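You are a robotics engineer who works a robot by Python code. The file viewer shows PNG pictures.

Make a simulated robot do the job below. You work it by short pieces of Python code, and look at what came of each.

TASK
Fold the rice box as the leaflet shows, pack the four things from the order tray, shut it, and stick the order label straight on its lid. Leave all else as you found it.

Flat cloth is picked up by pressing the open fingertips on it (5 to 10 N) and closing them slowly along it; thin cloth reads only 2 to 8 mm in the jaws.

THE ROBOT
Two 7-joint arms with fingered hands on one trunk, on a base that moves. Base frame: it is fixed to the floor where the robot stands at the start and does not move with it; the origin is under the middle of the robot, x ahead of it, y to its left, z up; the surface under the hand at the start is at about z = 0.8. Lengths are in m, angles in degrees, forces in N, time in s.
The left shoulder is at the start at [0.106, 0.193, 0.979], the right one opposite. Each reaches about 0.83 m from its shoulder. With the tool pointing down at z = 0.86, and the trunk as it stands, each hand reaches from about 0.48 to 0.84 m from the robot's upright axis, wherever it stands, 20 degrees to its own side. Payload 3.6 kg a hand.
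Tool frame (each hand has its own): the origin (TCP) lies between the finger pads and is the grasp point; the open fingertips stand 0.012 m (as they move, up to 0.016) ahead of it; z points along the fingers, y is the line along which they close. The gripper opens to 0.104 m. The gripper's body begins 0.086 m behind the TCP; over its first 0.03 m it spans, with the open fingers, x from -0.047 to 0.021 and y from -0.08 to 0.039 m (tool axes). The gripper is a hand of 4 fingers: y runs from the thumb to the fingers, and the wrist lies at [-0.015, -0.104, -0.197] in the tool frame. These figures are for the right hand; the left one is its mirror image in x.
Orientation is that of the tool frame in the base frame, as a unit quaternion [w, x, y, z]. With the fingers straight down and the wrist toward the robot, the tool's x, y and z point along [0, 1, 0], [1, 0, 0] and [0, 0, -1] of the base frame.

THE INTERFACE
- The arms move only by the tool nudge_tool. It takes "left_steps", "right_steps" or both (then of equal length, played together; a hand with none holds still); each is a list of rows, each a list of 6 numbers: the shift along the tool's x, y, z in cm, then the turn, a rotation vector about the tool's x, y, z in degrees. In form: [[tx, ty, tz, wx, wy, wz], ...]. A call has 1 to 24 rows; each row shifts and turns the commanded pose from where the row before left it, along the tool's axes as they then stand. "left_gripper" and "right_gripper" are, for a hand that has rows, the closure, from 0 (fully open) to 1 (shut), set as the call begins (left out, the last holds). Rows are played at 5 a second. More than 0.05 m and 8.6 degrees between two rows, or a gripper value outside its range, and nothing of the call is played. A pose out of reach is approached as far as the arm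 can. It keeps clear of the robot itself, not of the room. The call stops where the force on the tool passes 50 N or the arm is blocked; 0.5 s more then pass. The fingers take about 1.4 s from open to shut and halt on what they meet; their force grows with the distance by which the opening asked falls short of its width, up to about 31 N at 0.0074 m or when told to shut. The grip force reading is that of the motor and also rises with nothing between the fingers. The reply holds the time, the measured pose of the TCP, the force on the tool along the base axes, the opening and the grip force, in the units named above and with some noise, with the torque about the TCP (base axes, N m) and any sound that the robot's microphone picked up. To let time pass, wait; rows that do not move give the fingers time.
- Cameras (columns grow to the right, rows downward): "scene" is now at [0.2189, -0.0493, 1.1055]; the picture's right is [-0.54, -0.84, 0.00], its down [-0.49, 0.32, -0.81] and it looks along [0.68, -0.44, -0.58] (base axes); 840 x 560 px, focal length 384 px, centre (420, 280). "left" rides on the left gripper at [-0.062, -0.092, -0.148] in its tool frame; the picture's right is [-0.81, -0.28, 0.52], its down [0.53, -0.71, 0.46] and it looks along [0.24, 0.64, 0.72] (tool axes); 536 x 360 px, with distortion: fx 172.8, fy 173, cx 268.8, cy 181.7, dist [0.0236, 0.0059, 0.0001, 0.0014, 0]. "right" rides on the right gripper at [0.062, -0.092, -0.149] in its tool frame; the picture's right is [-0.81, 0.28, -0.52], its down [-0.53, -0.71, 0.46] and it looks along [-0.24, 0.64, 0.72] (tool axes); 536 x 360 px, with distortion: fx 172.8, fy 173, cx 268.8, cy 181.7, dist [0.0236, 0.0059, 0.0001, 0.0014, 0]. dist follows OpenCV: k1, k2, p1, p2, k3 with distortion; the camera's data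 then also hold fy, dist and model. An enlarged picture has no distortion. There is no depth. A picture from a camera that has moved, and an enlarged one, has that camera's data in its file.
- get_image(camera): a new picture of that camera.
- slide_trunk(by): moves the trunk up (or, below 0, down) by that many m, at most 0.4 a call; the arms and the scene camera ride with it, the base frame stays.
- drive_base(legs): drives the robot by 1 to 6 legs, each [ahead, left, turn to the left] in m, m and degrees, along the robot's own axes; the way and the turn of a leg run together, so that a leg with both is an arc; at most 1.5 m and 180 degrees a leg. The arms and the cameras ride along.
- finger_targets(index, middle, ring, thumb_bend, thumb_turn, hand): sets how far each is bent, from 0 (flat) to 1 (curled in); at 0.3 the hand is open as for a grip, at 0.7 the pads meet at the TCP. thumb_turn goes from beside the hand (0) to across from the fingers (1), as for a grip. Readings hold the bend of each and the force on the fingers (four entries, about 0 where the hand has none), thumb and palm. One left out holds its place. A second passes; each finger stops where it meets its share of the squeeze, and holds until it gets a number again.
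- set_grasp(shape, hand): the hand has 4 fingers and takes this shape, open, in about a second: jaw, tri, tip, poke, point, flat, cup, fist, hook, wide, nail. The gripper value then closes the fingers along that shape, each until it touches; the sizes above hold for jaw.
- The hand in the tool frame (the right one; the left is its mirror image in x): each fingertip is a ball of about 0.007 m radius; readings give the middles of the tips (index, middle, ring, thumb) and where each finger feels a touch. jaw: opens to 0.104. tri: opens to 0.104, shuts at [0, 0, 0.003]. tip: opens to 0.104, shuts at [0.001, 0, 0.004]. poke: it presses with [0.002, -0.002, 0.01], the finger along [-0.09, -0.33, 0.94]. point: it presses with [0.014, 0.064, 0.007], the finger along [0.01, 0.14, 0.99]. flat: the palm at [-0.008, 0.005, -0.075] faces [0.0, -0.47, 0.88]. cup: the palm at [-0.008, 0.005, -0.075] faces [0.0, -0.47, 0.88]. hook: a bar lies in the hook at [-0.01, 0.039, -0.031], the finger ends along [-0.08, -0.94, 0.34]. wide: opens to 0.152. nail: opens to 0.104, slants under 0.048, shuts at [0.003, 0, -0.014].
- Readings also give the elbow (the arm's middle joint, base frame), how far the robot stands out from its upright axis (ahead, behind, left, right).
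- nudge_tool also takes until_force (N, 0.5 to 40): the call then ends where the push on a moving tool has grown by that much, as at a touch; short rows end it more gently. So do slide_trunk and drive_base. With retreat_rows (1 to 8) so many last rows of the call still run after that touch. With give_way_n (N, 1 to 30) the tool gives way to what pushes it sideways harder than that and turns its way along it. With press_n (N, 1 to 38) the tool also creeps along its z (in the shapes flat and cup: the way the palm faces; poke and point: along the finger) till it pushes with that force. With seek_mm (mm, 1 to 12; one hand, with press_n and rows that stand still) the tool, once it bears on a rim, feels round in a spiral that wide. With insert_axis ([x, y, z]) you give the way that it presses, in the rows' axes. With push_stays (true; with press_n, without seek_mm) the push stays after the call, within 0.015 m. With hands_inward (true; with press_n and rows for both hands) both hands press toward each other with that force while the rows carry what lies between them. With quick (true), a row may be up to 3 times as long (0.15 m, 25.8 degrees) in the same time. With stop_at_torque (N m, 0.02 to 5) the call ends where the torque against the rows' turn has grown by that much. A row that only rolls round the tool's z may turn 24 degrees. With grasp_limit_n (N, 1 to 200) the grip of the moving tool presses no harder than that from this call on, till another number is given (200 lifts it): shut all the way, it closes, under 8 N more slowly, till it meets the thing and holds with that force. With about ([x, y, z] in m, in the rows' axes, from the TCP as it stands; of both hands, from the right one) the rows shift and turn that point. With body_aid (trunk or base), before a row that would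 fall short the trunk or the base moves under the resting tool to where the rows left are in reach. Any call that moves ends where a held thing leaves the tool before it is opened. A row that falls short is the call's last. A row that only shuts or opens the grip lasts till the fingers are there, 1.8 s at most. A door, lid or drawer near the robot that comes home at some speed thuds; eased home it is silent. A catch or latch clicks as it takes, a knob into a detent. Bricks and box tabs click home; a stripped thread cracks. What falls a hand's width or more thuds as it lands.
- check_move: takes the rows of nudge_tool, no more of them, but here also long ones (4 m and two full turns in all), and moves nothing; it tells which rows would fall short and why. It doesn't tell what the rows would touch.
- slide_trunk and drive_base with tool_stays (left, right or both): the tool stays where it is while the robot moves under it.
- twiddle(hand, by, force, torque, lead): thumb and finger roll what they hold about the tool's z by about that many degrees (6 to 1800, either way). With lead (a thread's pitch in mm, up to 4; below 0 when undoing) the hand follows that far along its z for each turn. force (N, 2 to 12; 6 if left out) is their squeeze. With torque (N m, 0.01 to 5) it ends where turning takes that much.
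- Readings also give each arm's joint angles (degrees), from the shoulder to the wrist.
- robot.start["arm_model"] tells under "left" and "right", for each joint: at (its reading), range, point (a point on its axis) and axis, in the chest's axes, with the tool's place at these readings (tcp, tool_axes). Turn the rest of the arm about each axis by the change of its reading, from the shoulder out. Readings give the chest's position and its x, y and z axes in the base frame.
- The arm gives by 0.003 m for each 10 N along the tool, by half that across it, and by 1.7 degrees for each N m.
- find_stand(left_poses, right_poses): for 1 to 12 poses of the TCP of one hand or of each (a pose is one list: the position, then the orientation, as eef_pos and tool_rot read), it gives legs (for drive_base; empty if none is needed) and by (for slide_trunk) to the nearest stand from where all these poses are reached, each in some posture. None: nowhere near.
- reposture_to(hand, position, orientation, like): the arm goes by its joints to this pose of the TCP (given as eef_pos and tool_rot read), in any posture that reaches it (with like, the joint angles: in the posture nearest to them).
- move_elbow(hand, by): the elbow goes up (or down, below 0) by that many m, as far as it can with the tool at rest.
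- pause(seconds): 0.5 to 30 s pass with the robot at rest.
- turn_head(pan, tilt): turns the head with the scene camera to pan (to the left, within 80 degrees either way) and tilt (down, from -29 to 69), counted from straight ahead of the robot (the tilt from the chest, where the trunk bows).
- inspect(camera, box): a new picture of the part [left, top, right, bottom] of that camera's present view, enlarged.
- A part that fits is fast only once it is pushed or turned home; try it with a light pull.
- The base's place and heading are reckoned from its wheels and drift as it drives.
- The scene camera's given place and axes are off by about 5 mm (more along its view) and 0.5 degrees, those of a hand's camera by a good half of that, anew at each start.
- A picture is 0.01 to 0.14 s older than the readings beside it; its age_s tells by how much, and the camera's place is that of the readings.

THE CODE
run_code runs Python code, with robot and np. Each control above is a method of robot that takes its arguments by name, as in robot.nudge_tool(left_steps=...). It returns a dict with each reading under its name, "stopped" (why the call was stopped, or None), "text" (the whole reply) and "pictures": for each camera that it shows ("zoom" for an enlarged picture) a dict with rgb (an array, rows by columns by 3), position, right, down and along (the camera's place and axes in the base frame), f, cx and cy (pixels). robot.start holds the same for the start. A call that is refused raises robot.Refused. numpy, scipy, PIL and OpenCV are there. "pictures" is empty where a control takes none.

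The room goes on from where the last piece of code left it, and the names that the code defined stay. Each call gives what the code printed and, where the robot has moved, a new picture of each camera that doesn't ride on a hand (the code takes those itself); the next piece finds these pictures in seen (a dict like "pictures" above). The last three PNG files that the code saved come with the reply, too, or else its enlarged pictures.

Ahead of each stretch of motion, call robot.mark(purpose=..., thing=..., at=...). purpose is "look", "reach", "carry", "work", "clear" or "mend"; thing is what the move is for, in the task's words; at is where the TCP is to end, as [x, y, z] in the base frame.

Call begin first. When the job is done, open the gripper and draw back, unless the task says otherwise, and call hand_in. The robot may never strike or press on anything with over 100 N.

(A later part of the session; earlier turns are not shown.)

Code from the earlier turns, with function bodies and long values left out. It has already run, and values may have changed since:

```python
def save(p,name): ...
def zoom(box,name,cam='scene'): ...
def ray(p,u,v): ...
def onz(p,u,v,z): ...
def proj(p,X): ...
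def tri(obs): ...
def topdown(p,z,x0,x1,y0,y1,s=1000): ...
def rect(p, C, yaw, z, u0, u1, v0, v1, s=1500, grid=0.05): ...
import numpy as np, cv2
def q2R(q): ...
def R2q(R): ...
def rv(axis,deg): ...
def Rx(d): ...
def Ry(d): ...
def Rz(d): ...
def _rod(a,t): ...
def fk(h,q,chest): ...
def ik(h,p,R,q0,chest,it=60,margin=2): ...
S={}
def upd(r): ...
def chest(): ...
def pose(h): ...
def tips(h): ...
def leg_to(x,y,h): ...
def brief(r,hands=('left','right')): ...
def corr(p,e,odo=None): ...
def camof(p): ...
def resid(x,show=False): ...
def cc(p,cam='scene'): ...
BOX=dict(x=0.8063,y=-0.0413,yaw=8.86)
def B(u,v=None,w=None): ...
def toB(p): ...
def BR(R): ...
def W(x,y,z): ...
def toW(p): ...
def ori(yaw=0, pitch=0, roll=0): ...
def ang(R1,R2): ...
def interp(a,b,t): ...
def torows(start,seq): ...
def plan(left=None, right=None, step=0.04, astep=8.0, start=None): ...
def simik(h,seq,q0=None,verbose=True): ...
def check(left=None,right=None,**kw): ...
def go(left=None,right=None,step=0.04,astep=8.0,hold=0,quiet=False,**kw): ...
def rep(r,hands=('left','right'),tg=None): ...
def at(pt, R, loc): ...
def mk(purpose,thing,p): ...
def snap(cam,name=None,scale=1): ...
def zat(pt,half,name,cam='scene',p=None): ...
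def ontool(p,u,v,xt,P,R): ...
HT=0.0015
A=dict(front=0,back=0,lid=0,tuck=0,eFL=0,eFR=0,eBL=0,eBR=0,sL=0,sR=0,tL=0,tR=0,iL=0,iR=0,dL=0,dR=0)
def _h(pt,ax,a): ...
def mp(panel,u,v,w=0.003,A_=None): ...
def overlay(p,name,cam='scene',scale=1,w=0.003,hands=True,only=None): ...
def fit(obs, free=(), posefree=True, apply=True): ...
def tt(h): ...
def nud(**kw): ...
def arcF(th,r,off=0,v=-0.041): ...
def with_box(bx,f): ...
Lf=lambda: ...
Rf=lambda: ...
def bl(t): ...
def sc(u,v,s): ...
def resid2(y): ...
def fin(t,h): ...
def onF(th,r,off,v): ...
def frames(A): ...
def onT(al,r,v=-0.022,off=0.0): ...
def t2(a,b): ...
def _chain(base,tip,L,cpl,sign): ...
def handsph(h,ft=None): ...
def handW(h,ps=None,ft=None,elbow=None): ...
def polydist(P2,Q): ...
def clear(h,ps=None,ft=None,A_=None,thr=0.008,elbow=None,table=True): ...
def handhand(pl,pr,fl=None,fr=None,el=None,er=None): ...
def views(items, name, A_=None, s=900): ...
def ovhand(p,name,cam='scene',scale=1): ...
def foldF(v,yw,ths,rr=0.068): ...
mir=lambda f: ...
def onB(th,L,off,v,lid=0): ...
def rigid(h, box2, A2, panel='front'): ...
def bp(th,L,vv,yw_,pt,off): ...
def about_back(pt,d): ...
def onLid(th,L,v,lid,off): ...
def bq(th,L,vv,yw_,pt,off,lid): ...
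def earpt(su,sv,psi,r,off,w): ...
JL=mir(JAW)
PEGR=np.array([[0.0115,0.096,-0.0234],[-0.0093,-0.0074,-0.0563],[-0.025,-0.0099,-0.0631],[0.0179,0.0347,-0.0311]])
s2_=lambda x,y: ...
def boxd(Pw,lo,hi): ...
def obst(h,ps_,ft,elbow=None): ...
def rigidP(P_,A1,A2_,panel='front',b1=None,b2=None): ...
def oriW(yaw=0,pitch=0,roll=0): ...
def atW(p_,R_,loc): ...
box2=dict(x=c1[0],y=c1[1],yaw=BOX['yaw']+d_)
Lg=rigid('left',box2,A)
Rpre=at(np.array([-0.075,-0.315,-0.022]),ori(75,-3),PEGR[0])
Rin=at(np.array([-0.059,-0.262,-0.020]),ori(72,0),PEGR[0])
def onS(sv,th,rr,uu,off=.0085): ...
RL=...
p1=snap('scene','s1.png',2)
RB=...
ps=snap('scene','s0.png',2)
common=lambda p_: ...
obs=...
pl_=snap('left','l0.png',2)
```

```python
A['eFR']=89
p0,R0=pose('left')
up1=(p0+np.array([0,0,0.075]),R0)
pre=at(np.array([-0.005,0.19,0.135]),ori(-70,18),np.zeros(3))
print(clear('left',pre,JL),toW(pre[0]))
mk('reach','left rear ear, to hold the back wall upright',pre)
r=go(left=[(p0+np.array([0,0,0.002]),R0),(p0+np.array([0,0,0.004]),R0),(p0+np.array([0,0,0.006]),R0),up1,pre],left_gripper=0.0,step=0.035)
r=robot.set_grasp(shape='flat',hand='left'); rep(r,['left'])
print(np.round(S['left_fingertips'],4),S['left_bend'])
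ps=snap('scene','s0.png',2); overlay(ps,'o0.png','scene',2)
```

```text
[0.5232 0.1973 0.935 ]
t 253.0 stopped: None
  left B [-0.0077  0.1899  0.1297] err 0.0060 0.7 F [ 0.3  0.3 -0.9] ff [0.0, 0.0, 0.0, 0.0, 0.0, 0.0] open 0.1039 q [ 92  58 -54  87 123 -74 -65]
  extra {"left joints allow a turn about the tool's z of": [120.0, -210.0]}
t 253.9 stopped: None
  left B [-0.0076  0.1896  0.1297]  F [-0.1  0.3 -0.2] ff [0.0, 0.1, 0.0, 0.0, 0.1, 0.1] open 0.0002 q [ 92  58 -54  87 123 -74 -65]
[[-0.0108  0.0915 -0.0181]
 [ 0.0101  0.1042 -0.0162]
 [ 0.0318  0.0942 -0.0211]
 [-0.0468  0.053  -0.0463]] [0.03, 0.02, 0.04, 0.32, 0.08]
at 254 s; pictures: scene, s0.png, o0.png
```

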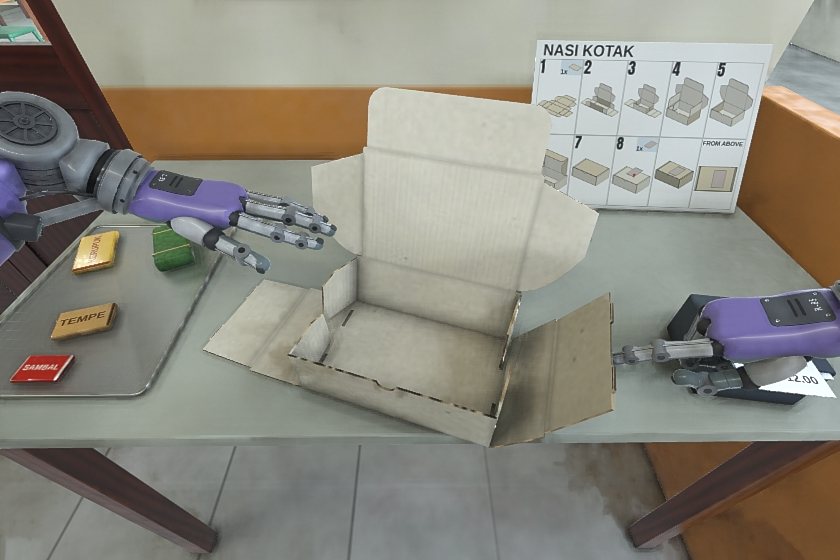

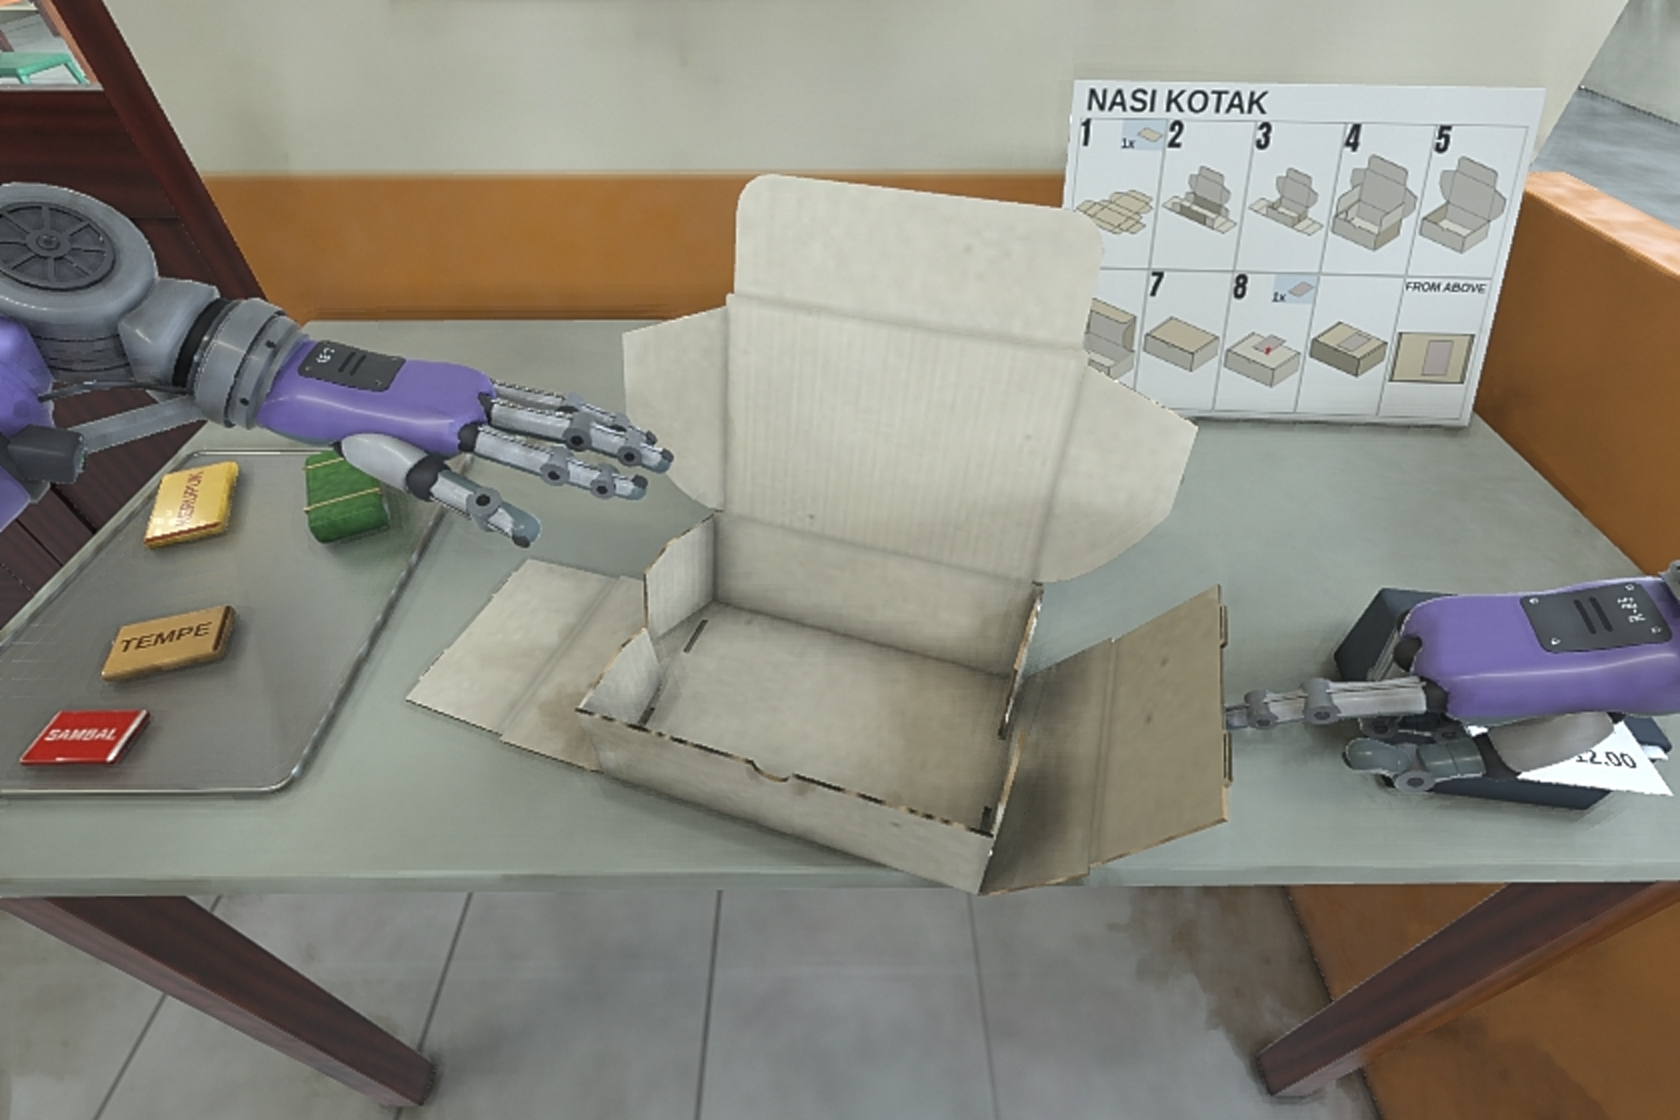

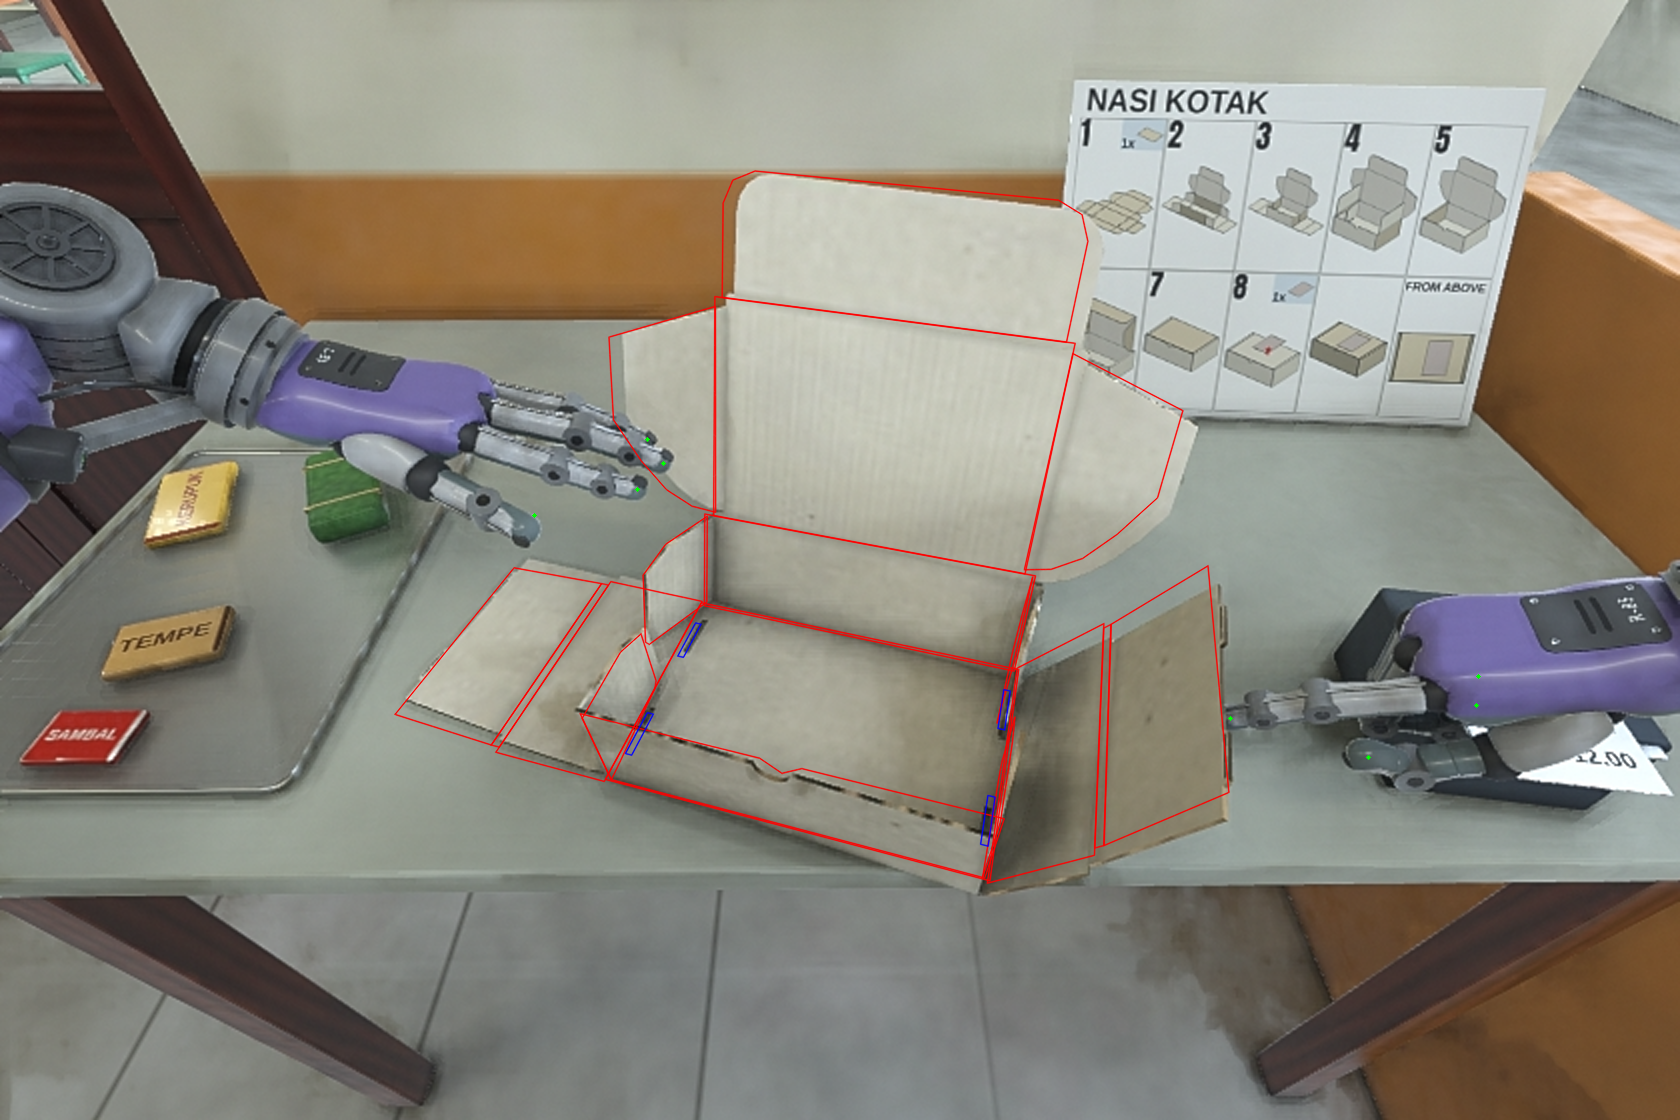

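```python
zA=zoom([270,235,440,405],'zA.png'); zB=zoom([450,270,630,450],'zB.png')
print(zA['rgb'].shape,zB['rgb'].shape)
```

```text
(560, 840, 3) (560, 840, 3)
at 254 s; pictures: zA.png, zB.png
```

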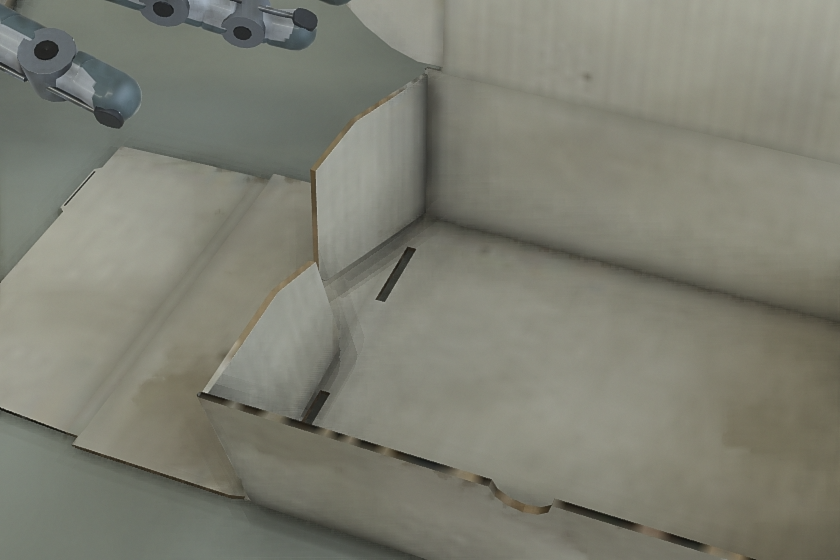

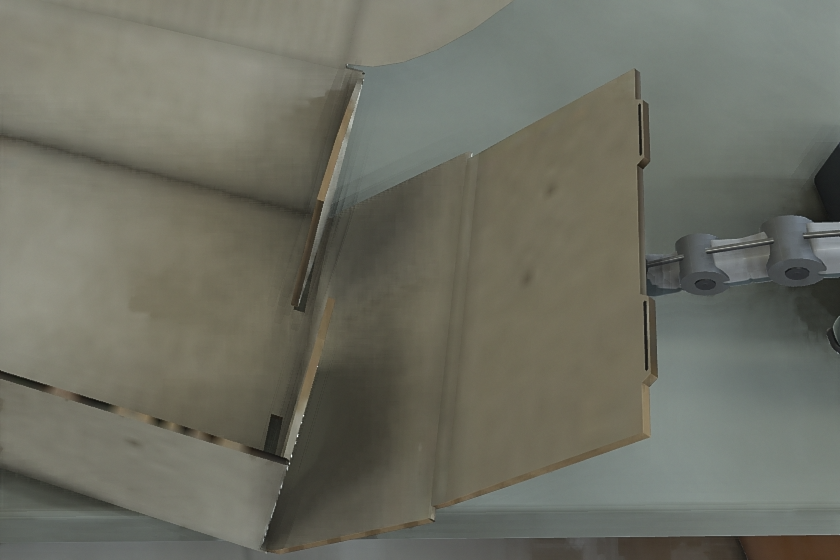

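```python
obs=[(zA,'scene',('iL',0.0732,0.2843),(122,147)),(zA,'scene',('sL',0.0805,0.2015),(274,174)),(zA,'scene',('sL',-0.0805,0.2015),(73,444)),
(zA,'scene',('front',-0.157,0.12,0.0015),(199,394)),(zA,'scene',('back',0.157,0.12,0.0015),(426,68)),(zA,'scene',('base',0.0585,0.117),(411,248)),(zA,'scene',('base',0.0255,0.117),(380,300)),(zA,'scene',('base',-0.0255,0.117),(324,392)),
(zA,'scene',('eBL',0.139,0.195,0.0015),(314,169)),(zA,'scene',('eBL',0.152,0.170,0.0015),(356,118)),(zA,'scene',('eFL',-0.139,0.195,0.0015),(314,263)),
(zB,'scene',('front',-0.157,-0.12,0.0015),(288,461)),(zB,'scene',('back',0.157,-0.12,0.0015),(363,72)),(zB,'scene',('base',-0.0255,-0.117),(277,416)),
(zB,'scene',('iR',0.0732,-0.2843,.0015),(637,70)),(zB,'scene',('iR',-0.0732,-0.2843,.0015),(646,436)),(zB,'scene',('sR',-0.0805,-0.2015,.0015),(433,520)),(zB,'scene',('sR',0.0805,-0.2015,.0015),(470,154)),
(zB,'scene',('eBR',0.139,-0.195,0.0015),(321,201)),(zB,'scene',('eFR',-0.139,-0.195,0.0015),(332,297)),
(ps,'scene',('lid',0.311,0.113),s2_(727,294)),(ps,'scene',('lid',0.311,-0.113),s2_(1088,350)),(ps,'scene',('dL',0.281,0.1813),s2_(622,332))]
fit(obs,free=('sR','iR','back','lid','front','eBL','dL','eFL','eBR','eFR'))
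overlay(zA,'zAo.png'); overlay(zB,'zBo.png')
FLL=np.array([[-0.0115,0.095,-0.022],[0.0105,0.1063,-0.0193],[0.032,0.097,-0.025],[-0.047,0.053,-0.047]])
CP=np.array([0.0105,0.074,-0.0365])  # point on the middle finger's axis
def earc(back,psi,r=.05,h=.073): 
    return frames(dict(A,back=back,eBL=psi))['eBL']@np.array([.079+h,.12+r,HT,1])
for b in (72,78,84,88,91): print(b,np.round(earc(b,A['eBL']),4))
```

```text
fit [  0.6551   0.0208 -43.1689] {'sR': np.float64(53.9), 'iR': np.float64(6.5), 'back': np.float64(73.1), 'lid': np.float64(-1.0), 'front': np.float64(87.3), 'eBL': np.float64(79.2), 'dL': np.float64(17.0), 'eFL': np.float64(90.5), 'eBR': np.float64(94.5), 'eFR': np.float64(85.8)} res mm [2.1 0.7 0.6 0.1 0.3 0.4 0.5 0.2 0.5 1.  0.3 0.7 0.3 0.3 0.4 0.9 0.3 0.4 1.  0.3 1.6 1.9 1. ]
72 [0.0548 0.1293 0.0861 1.    ]
78 [0.0461 0.1293 0.0831 1.    ]
84 [0.0378 0.1293 0.0792 1.    ]
88 [0.0325 0.1293 0.0762 1.    ]
91 [0.0286 0.1293 0.0736 1.    ]
at 254 s; pictures: zAo.png, zBo.png
```

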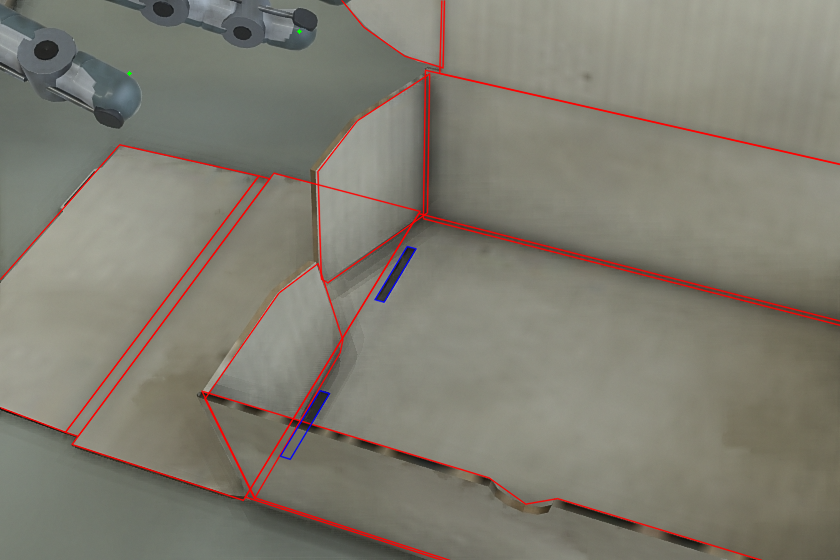

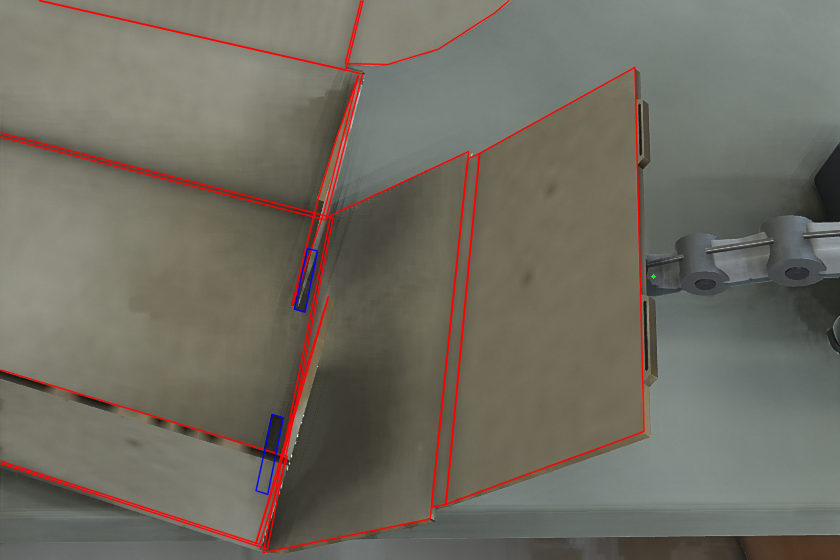

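```python
Lw=[]
for b,dz in [(73,.022),(73,.008),(79,.007),(85,.006),(90,.004)]:
    c=earc(b,A['eBL'])[:3]+np.array([-0.005,0,dz]); P_=at(c,ori(-72,28),CP); Lw.append(P_)
    print(b,np.round(c,3),clear('left',P_,FLL,dict(A,back=b),thr=.012))
check(left=Lw)
JR=np.array([[0.006,0.066,0.0],[-0.011,0.068,0.001],[-0.028,0.066,-0.003],[0,-0.008,0.003]])
print(obst('right',pose('right'),JR),clear('right',pose('right'),JR,thr=.02))
views([('right',pose('right'),JR),('left',Lw[-1],FLL)],'v.png',dict(A,back=90))
```

```text
73 [0.048 0.129 0.108] 
73 [0.048 0.129 0.094] middle-eBL:3 index-eBL:9 ringtip-eBL:9 ring-eBL:10 middletip-eBL:11
79 [0.04  0.129 0.09 ] middle-eBL:2 ringtip-eBL:7 ring-eBL:8 index-eBL:10 middletip-eBL:10
85 [0.031 0.129 0.085] middle-eBL:1 ringtip-eBL:4 ring-eBL:5 thumbtip-eFL:8 middletip-eBL:10 index-eBL:11
90 [0.025 0.129 0.078] middle-eBL:-0 ringtip-eBL:1 ring-eBL:2 thumbtip-eFL:6 middletip-eBL:9 index-eBL:11 index-eFL:12
left rows 7 worst [0. 0. 2.] q [ 79  47 -54  69 130 -74 -90] elbowW [0.2625 0.4055 0.9836]
every row is in reach
left fingertips at the last pose, as now bent (base frame): [[0.735, 0.084, 0.87], [0.75, 0.064, 0.875], [0.773, 0.065, 0.874], [0.723, 0.14, 0.877]]
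at 254 s; pictures: scene, v.png
```

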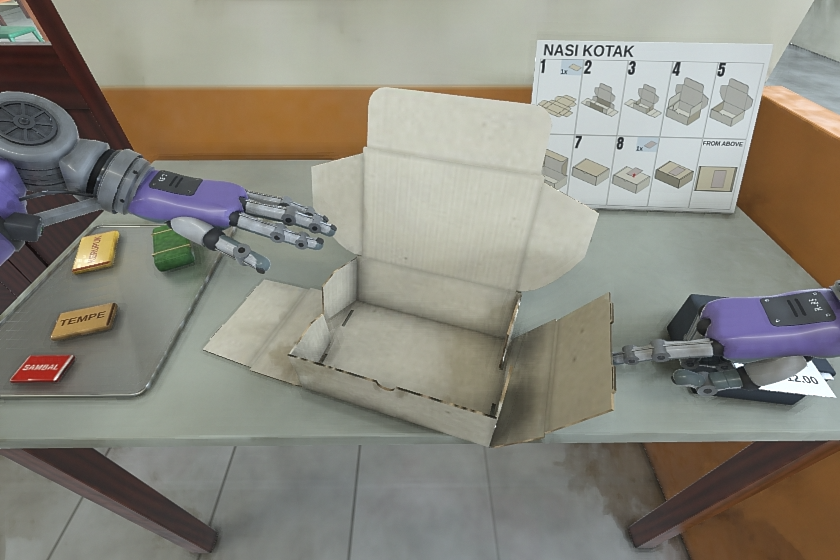

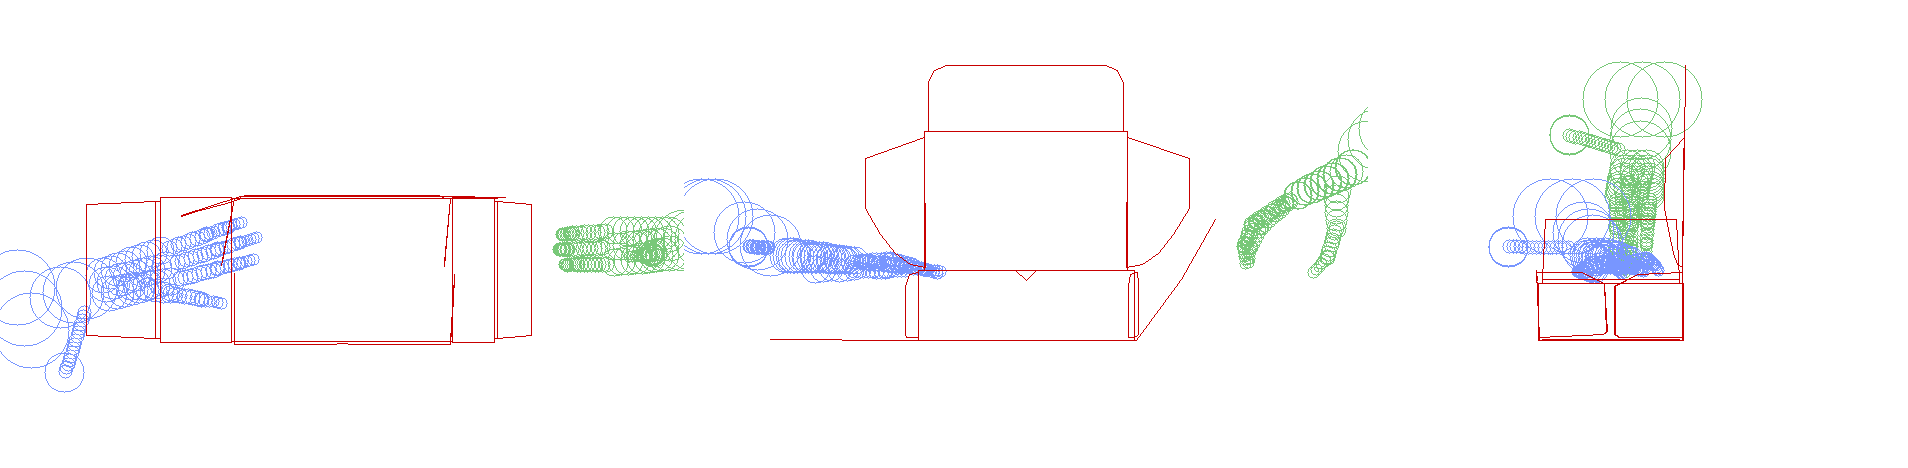

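```python
mk('reach','right inner panel of the rice box',pose('right'))
r=robot.finger_targets(index=0.25,middle=0.25,ring=0.25,thumb_bend=0.7,hand='right'); upd(r)
Lw=[]
for b,dz in [(73,.022),(73,.008),(79,.005),(85,.003),(90,.002)]:
    c=earc(b,A['eBL'])[:3]+np.array([-0.002,0,dz]); Lw.append(at(c,ori(-72,28),CP))
mk('work','back wall, held upright by its left ear',Lw[-1])
r=go(left=Lw,step=0.025,hold=1)
r=robot.finger_targets(thumb_turn=1.0,hand='right'); rep(r)
print(np.round(S['right_fingertips'],4),S['right_bend'],np.round(S['left_fingertips'],4))
ps=snap('scene','s0.png',2); A['back']=89; overlay(ps,'o0.png','scene',2)
zB=zoom([450,270,630,450],'zB.png'); overlay(zB,'zBo.png')
```

```text
t 257.7 stopped: None
  left B [0.0063 0.1726 0.0093] err 0.0034 0.4 F [-1.   0.5  2.4] ff [0.0, 0.1, 2.8, 0.0, 0.0, 0.0] open 0.0002 q [ 79  46 -52  67 129 -75 -91]
  extra {'left_touch': [None, None, [0.0326, 0.0842, -0.0328], None], "left joints allow a turn about the tool's z of": [90.0, -50.0]}
t 259.0 stopped: None
  left B [0.0045 0.1727 0.0116]  F [-0.7 -1.5  4.4] ff [0.1, 0.1, 4.1, 0.0, 0.0, 0.0] open 0.0002 q [ 79  46 -52  67 129 -75 -91]
  right B [ 0.0144 -0.3124  0.0815]  F [-0.3  0.2 -0.2] ff [0.0, 0.1, 0.1, 0.0, 0.0, 0.1] open 0.0581 q [ 84  90 -63 114 124 -56 -65]
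  extra {'left_mean force': [-0.47, 0.67, 2.97], 'left_touch': [None, None, [0.0329, 0.0826, -0.0307], None], 'right_mean force': [0.0, 0.2, 0.03]}
[[ 0.0067  0.0654  0.0002]
 [-0.0106  0.0517  0.0002]
 [-0.0276  0.0416 -0.0056]
 [ 0.0014 -0.0069  0.0024]] [0.25, 0.37, 0.45, 0.72, 1.0] [[-0.012   0.0957 -0.024 ]
 [ 0.0117  0.106  -0.0186]
 [ 0.0326  0.0991 -0.0244]
 [-0.0401  0.0571 -0.0475]]
at 259 s; pictures: scene, o0.png, zB.png, zBo.png
```

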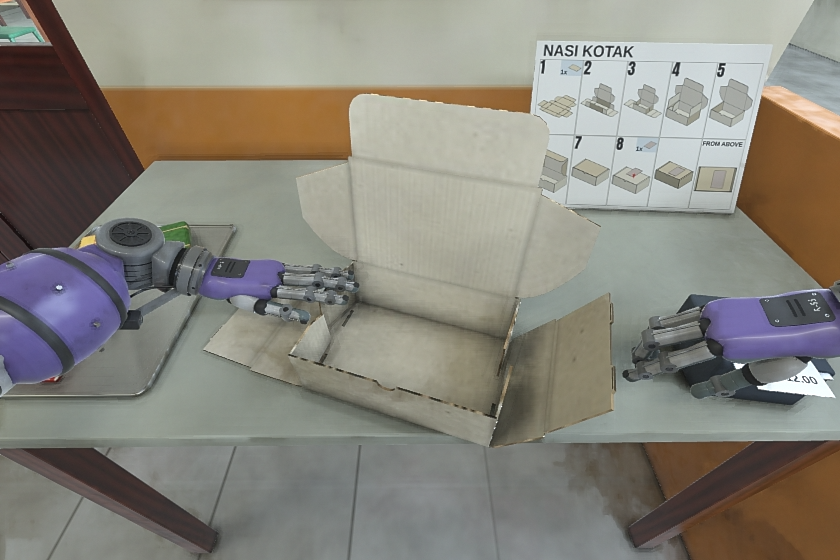

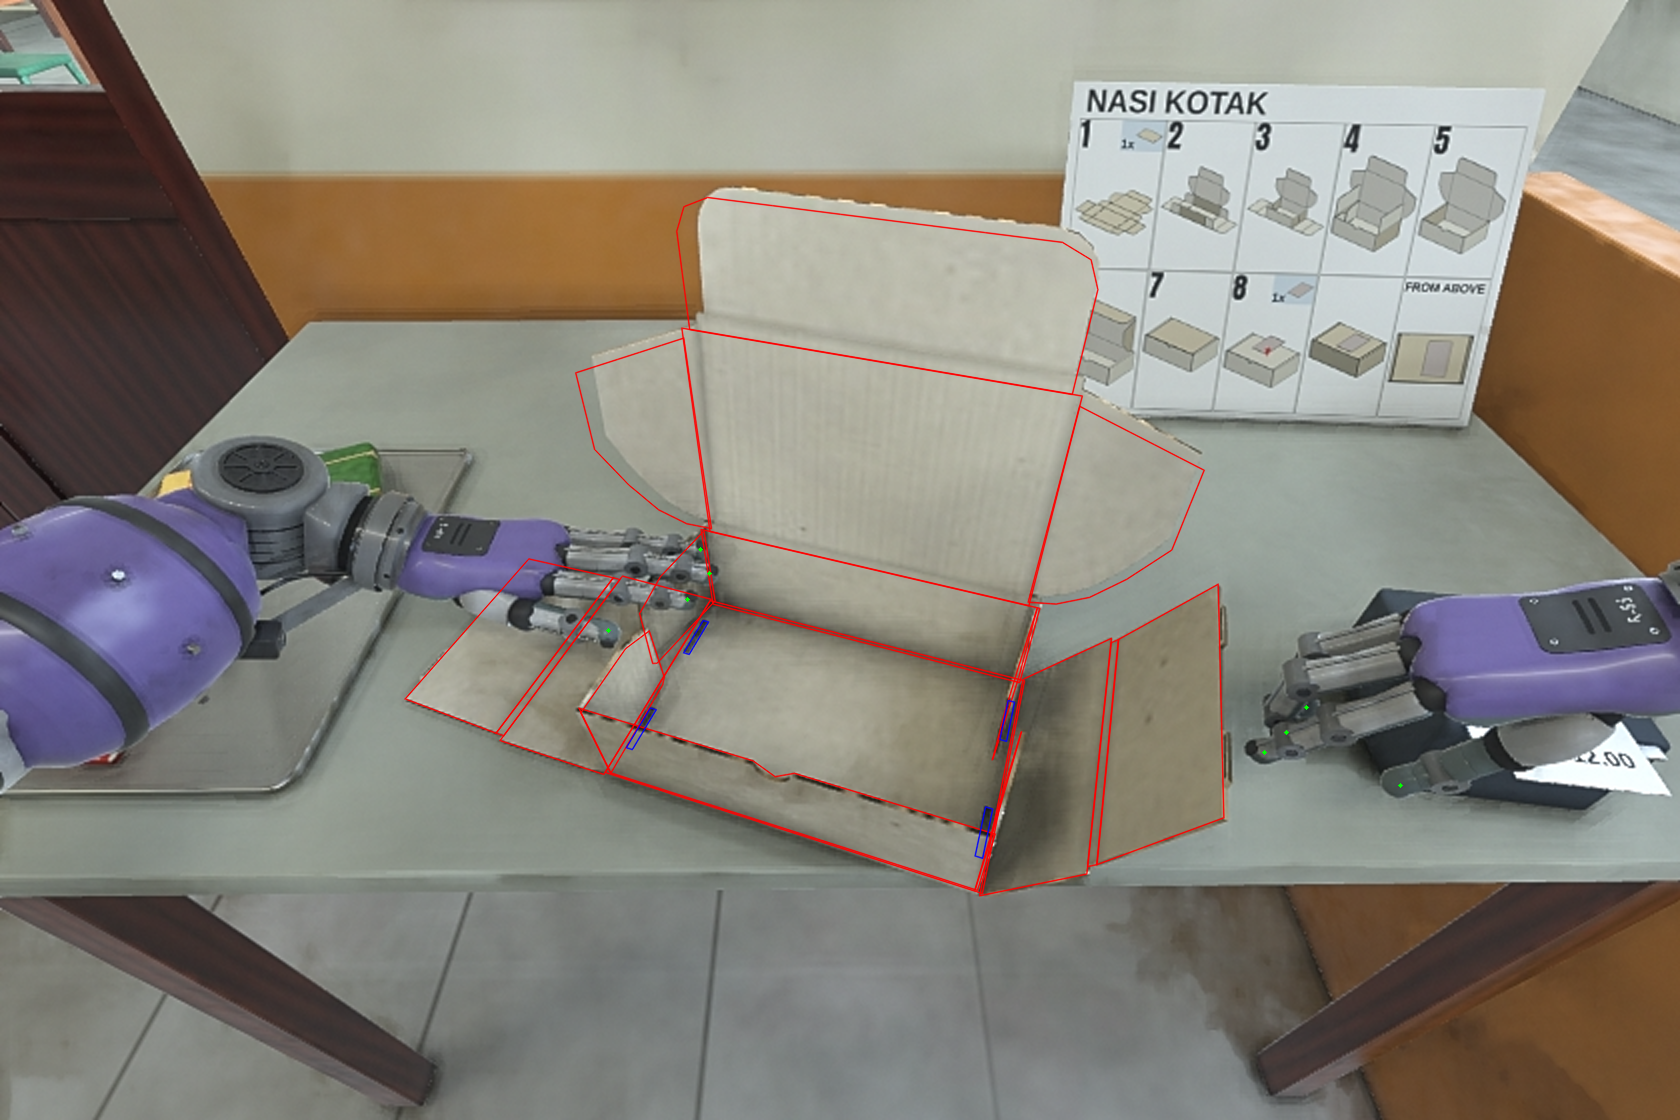

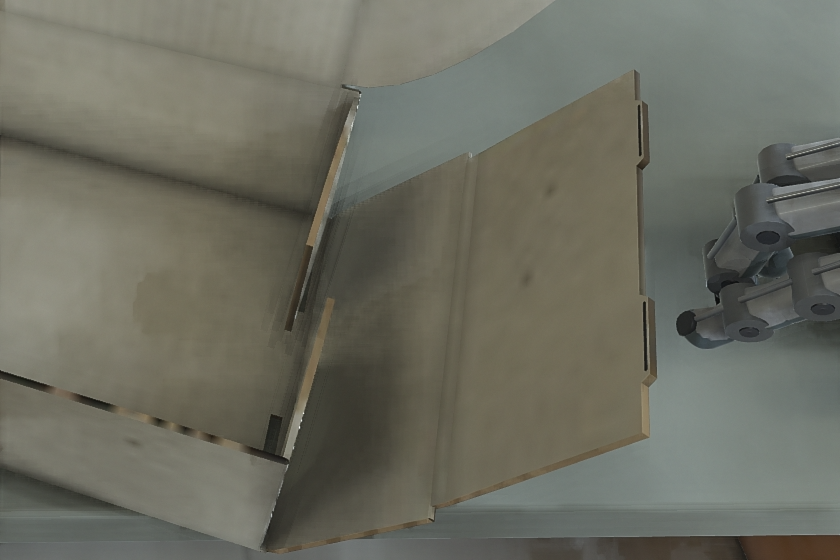

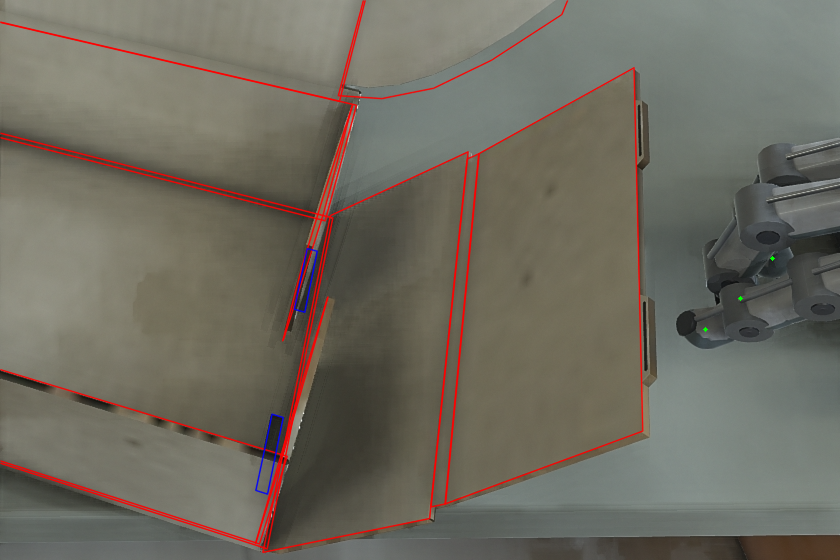

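```python
fit([(zB,'scene',('back',0.157,-0.12,0.0015),(359,92)),(zB,'scene',('eBR',0.139,-0.195,0.0015),(311,246)),(ps,'scene',('lid',0.311,0.113),s2_(698,315)),(ps,'scene',('lid',0.311,-0.113),s2_(1086,378))],free=('back','eBR','lid'),posefree=False)
p0,R0=pose('left'); Lh_=(p0+BR(np.array([-0.006,-0.003,-0.0045])) if False else p0+Rz(BOX['yaw'])@np.array([-0.006,-0.002,-0.0045]),R0)
r=go(left=[Lh_],step=0.004)
r=robot.finger_targets(index=0.25,middle=0.25,ring=0.25,hand='right'); rep(r)
print(np.round(S['right_fingertips'],4),S['right_bend'])
ps=snap('scene','s0.png',2); A['back']=88; overlay(ps,'o0.png','scene',2)
zB=zoom([450,270,630,450],'zB.png'); overlay(zB,'zBo.png')
```

```text
fit [  0.6551   0.0208 -43.1689] {'back': np.float64(84.1), 'eBR': np.float64(94.4), 'lid': np.float64(-1.2)} res mm [0.2 0.1 0.8 0.5]
t 259.9 stopped: None
  left B [-0.0004  0.1689  0.0083] err 0.0024 1.0 F [-3.8 -0.1  8.5] ff [0.0, 0.0, 8.8, 0.0, 0.1, 0.0] open 0.0002 q [ 78  47 -52  69 130 -74 -92]
  extra {'left_touch': [None, None, [0.0311, 0.0812, -0.0287], None], "left joints allow a turn about the tool's z of": [100.0, -50.0]}
t 261.2 stopped: None
  left B [-0.0003  0.1697  0.0064]  F [-1.   0.8  2.5] ff [0.1, 0.0, 2.2, 0.0, 0.1, 0.0] open 0.0002 q [ 78  47 -52  69 129 -74 -91]
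  right B [ 0.0145 -0.3124  0.0815]  F [-0.  -0.4  0.5] ff [0.0, 0.0, 0.1, 0.1, 0.1, 0.1] open 0.0581 q [ 84  90 -63 114 124 -56 -65]
  extra {'left_mean force': [-0.61, 0.81, 3.28], 'left_touch': [None, None, [0.0333, 0.0846, -0.0341], None], 'right_mean force': [0.13, 0.06, 0.16]}
[[ 0.0067  0.0654  0.0002]
 [-0.0109  0.0667  0.0026]
 [-0.0277  0.0608 -0.0013]
 [-0.0005 -0.0062  0.0021]] [0.25, 0.25, 0.29, 0.72, 1.0]
at 261 s; pictures: scene, o0.png, zB.png, zBo.png
```

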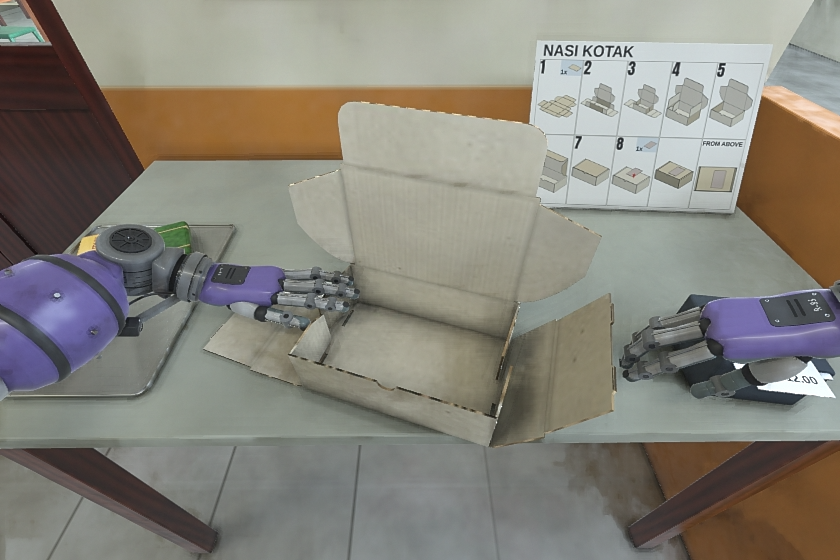

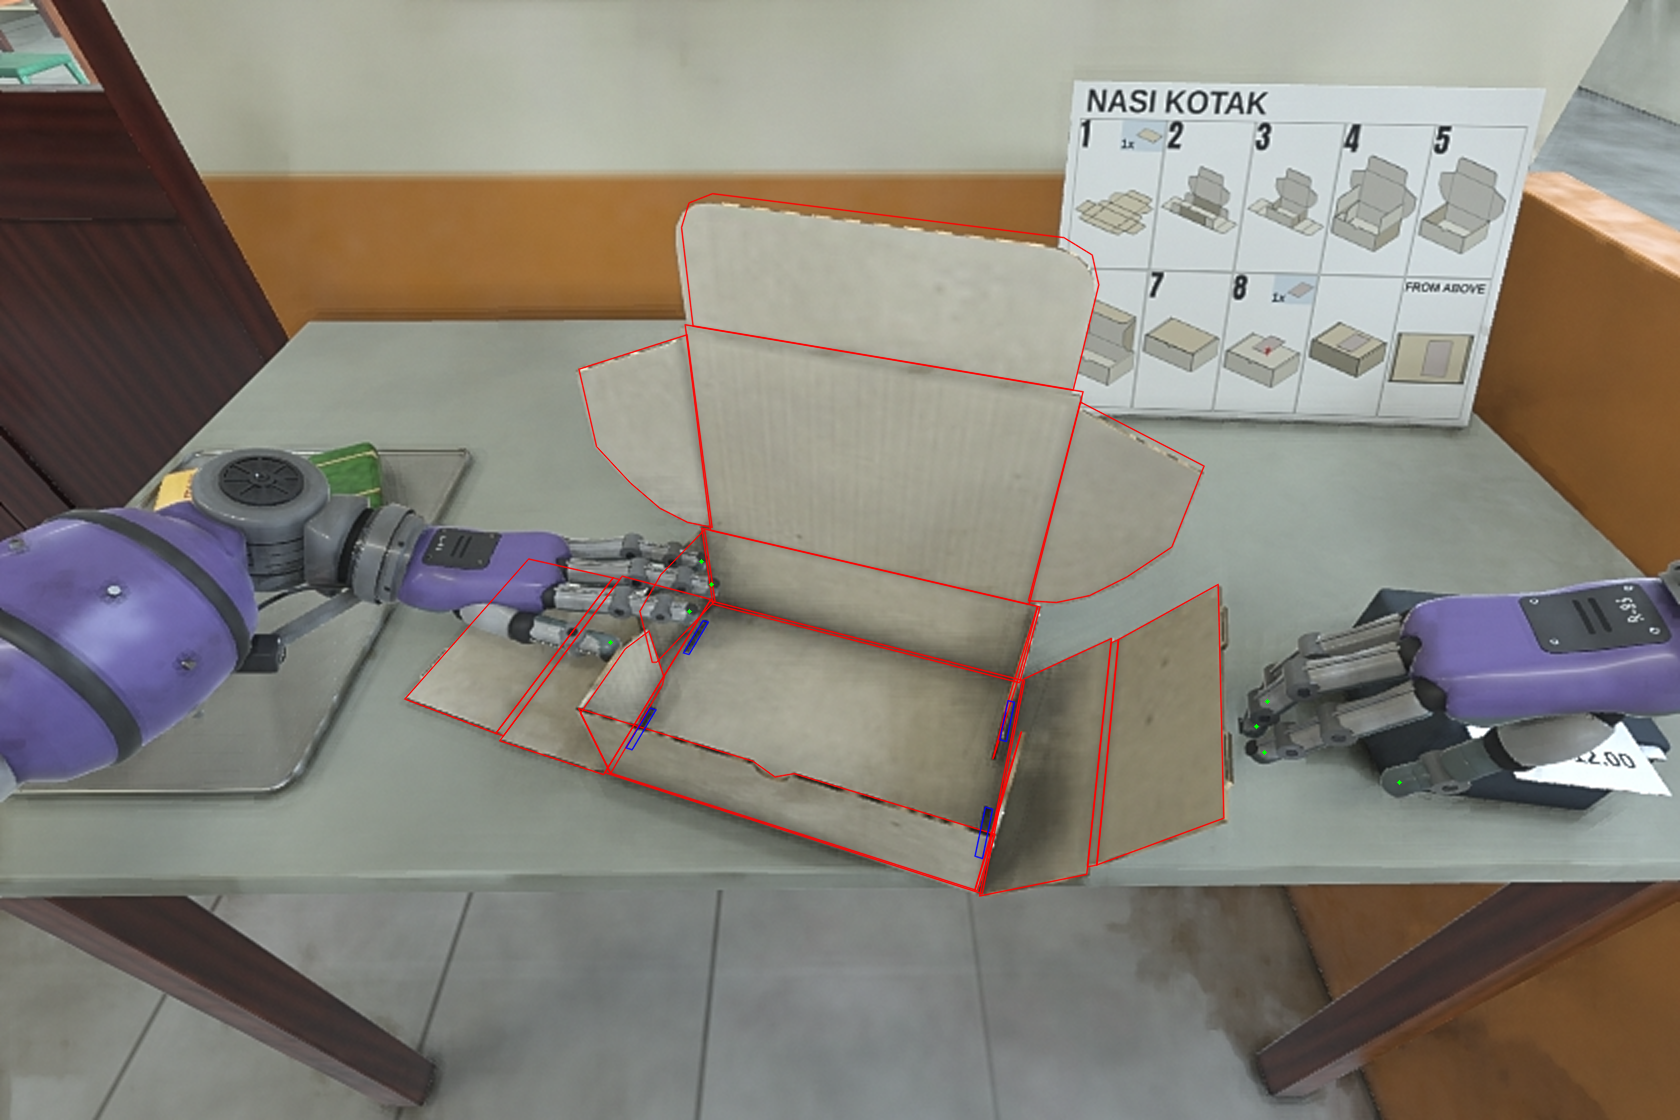

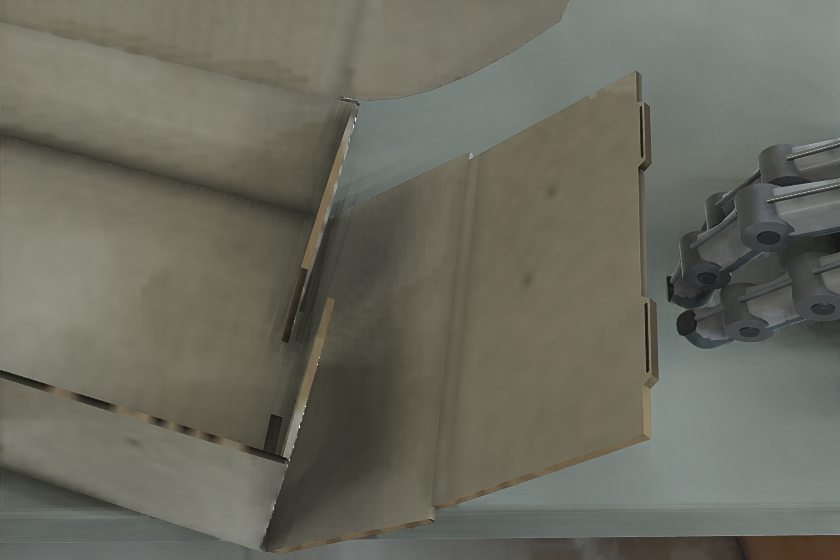

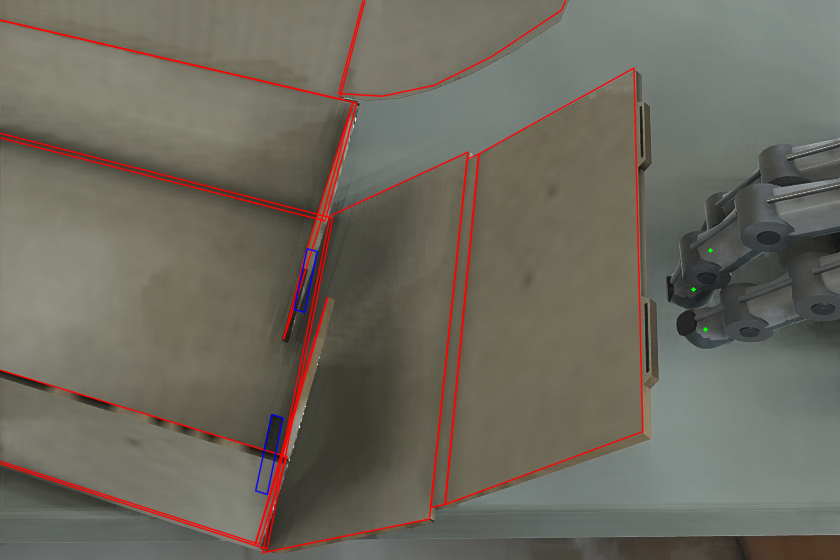

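```python
A['back']=88.3
JR=np.array([[0.0067,0.0654,0.0002],[-0.011,0.0667,0.0026],[-0.028,0.064,-0.002],[-0.0005,-0.0065,0.0021]])
def innerpt(sv,phi,al,rho,uu=0.0,off=.0085):
    f=np.radians(phi); a=np.radians(al); H2=np.array([.123-.006*np.sin(a),.080+.006*np.cos(a)])
    q=H2+rho*np.array([-np.sin(f),np.cos(f)])+off*np.array([np.cos(f),np.sin(f)]); return np.array([uu,sv*q[0],q[1]])
RP=[];AS=[]
for th,pi_,a_ in [(52,14,dict(sR=54,iR=6,tR=0)),(62,22,dict(sR=58,iR=5,tR=4)),(76,28,dict(sR=68,iR=9,tR=9)),(90,29,dict(sR=79,iR=13,tR=13))]:
    RP.append(at(onS(-1,th,.136,0.0),ori(90,pi_),JR[1])); AS.append(a_)
for phi,al,rho,pi_ in [(34,17,.054,29),(55,29,.054,28),(75,43,.053,27),(92,57,.053,25)]:
    RP.append(at(innerpt(-1,phi,al,rho),ori(90,pi_),JR[1])); AS.append(dict(sR=90,tR=al,iR=phi-al))
for P_,a_ in zip(RP,AS):
    print(np.round(toB(P_[0]+P_[1]@JR[1]),3),np.round(toB(P_[0]+P_[1]@JR[3]),4),clear('right',P_,JR,dict(A,**a_),thr=.012),'|',obst('right',P_,JR),handhand(pose('left'),P_,FLL,JR))
check(right=RP)
P2_=at(np.array([-.011,-.1295,.036]),ori(90,8),JR[3])
print(np.round(toB(P2_[0]+P2_[1]@JR[1]),3),clear('right',P2_,JR,dict(A,sR=90,tR=82,iR=46),thr=.012))
views([('right',RP[-1],JR),('left',pose('left'),FLL)],'v.png',dict(A,**AS[-1]))
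```

```text
[-0.    -0.213  0.103] [-0.0105 -0.2846  0.0862] middle-iR:-1 middletip-iR:0 ring-iR:3 ringtip-iR:3 index-iR:6 indextip-iR:6 |  middletip/middletip:296
[ 0.    -0.194  0.118] [-0.0105 -0.2624  0.0906] middle-iR:-7 middletip-iR:-6 ring-iR:-2 ringtip-iR:-2 index-iR:-0 indextip-iR:0 |  middletip/middletip:278
[ 0.    -0.164  0.131] [-0.0105 -0.229   0.0975] middletip-iR:-2 indextip-iR:0 middle-iR:1 ringtip-iR:3 ring-iR:6 index-iR:7 |  middletip/middletip:252
[-0.    -0.132  0.137] [-0.0105 -0.1958  0.1024] middletip-iR:-1 indextip-iR:2 ringtip-iR:4 middle-iR:8 |  middletip/middletip:222
[-0.    -0.098  0.135] [-0.0105 -0.1624  0.1002] middletip-iR:-0 indextip-iR:3 ringtip-iR:5 |  middletip/middletip:190
[ 0.    -0.081  0.123] [-0.0105 -0.1456  0.0893] middletip-iR:-0 indextip-iR:3 ringtip-iR:5 |  middletip/middletip:170
[ 0.    -0.07   0.106] [-0.0105 -0.1354  0.0735] middletip-iR:-0 indextip-iR:2 thumbtip-eFR:4 thumbtip-sR:4 ringtip-iR:4 thumbtip-tR:5 thumbtip-iR:11 |  middletip/middletip:156
[-0.    -0.065  0.09 ] [-0.0105 -0.1313  0.0594] thumbtip-eFR:-2 thumbtip-sR:-0 middletip-iR:-0 indextip-iR:2 ringtip-iR:3 |  middletip/middletip:148
right rows 9 worst [0. 0. 5.] q [ 88  71 -77 122 116 -27 -52] elbowW [ 0.1875 -0.4807  1.0578]
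every row is in reach
right fingertips at the last pose, as now bent (base frame): [[0.599, -0.016, 0.892], [0.613, -0.027, 0.89], [0.621, -0.044, 0.891], [0.559, -0.069, 0.859]]
[-0.001 -0.057  0.046] thumbtip-eFR:-4 thumbtip-sR:-2 middletip-iR:1 indextip-iR:2 ringtip-iR:2 thumb-eFR:10 index-iR:12
at 261 s; pictures: scene, v.png
```

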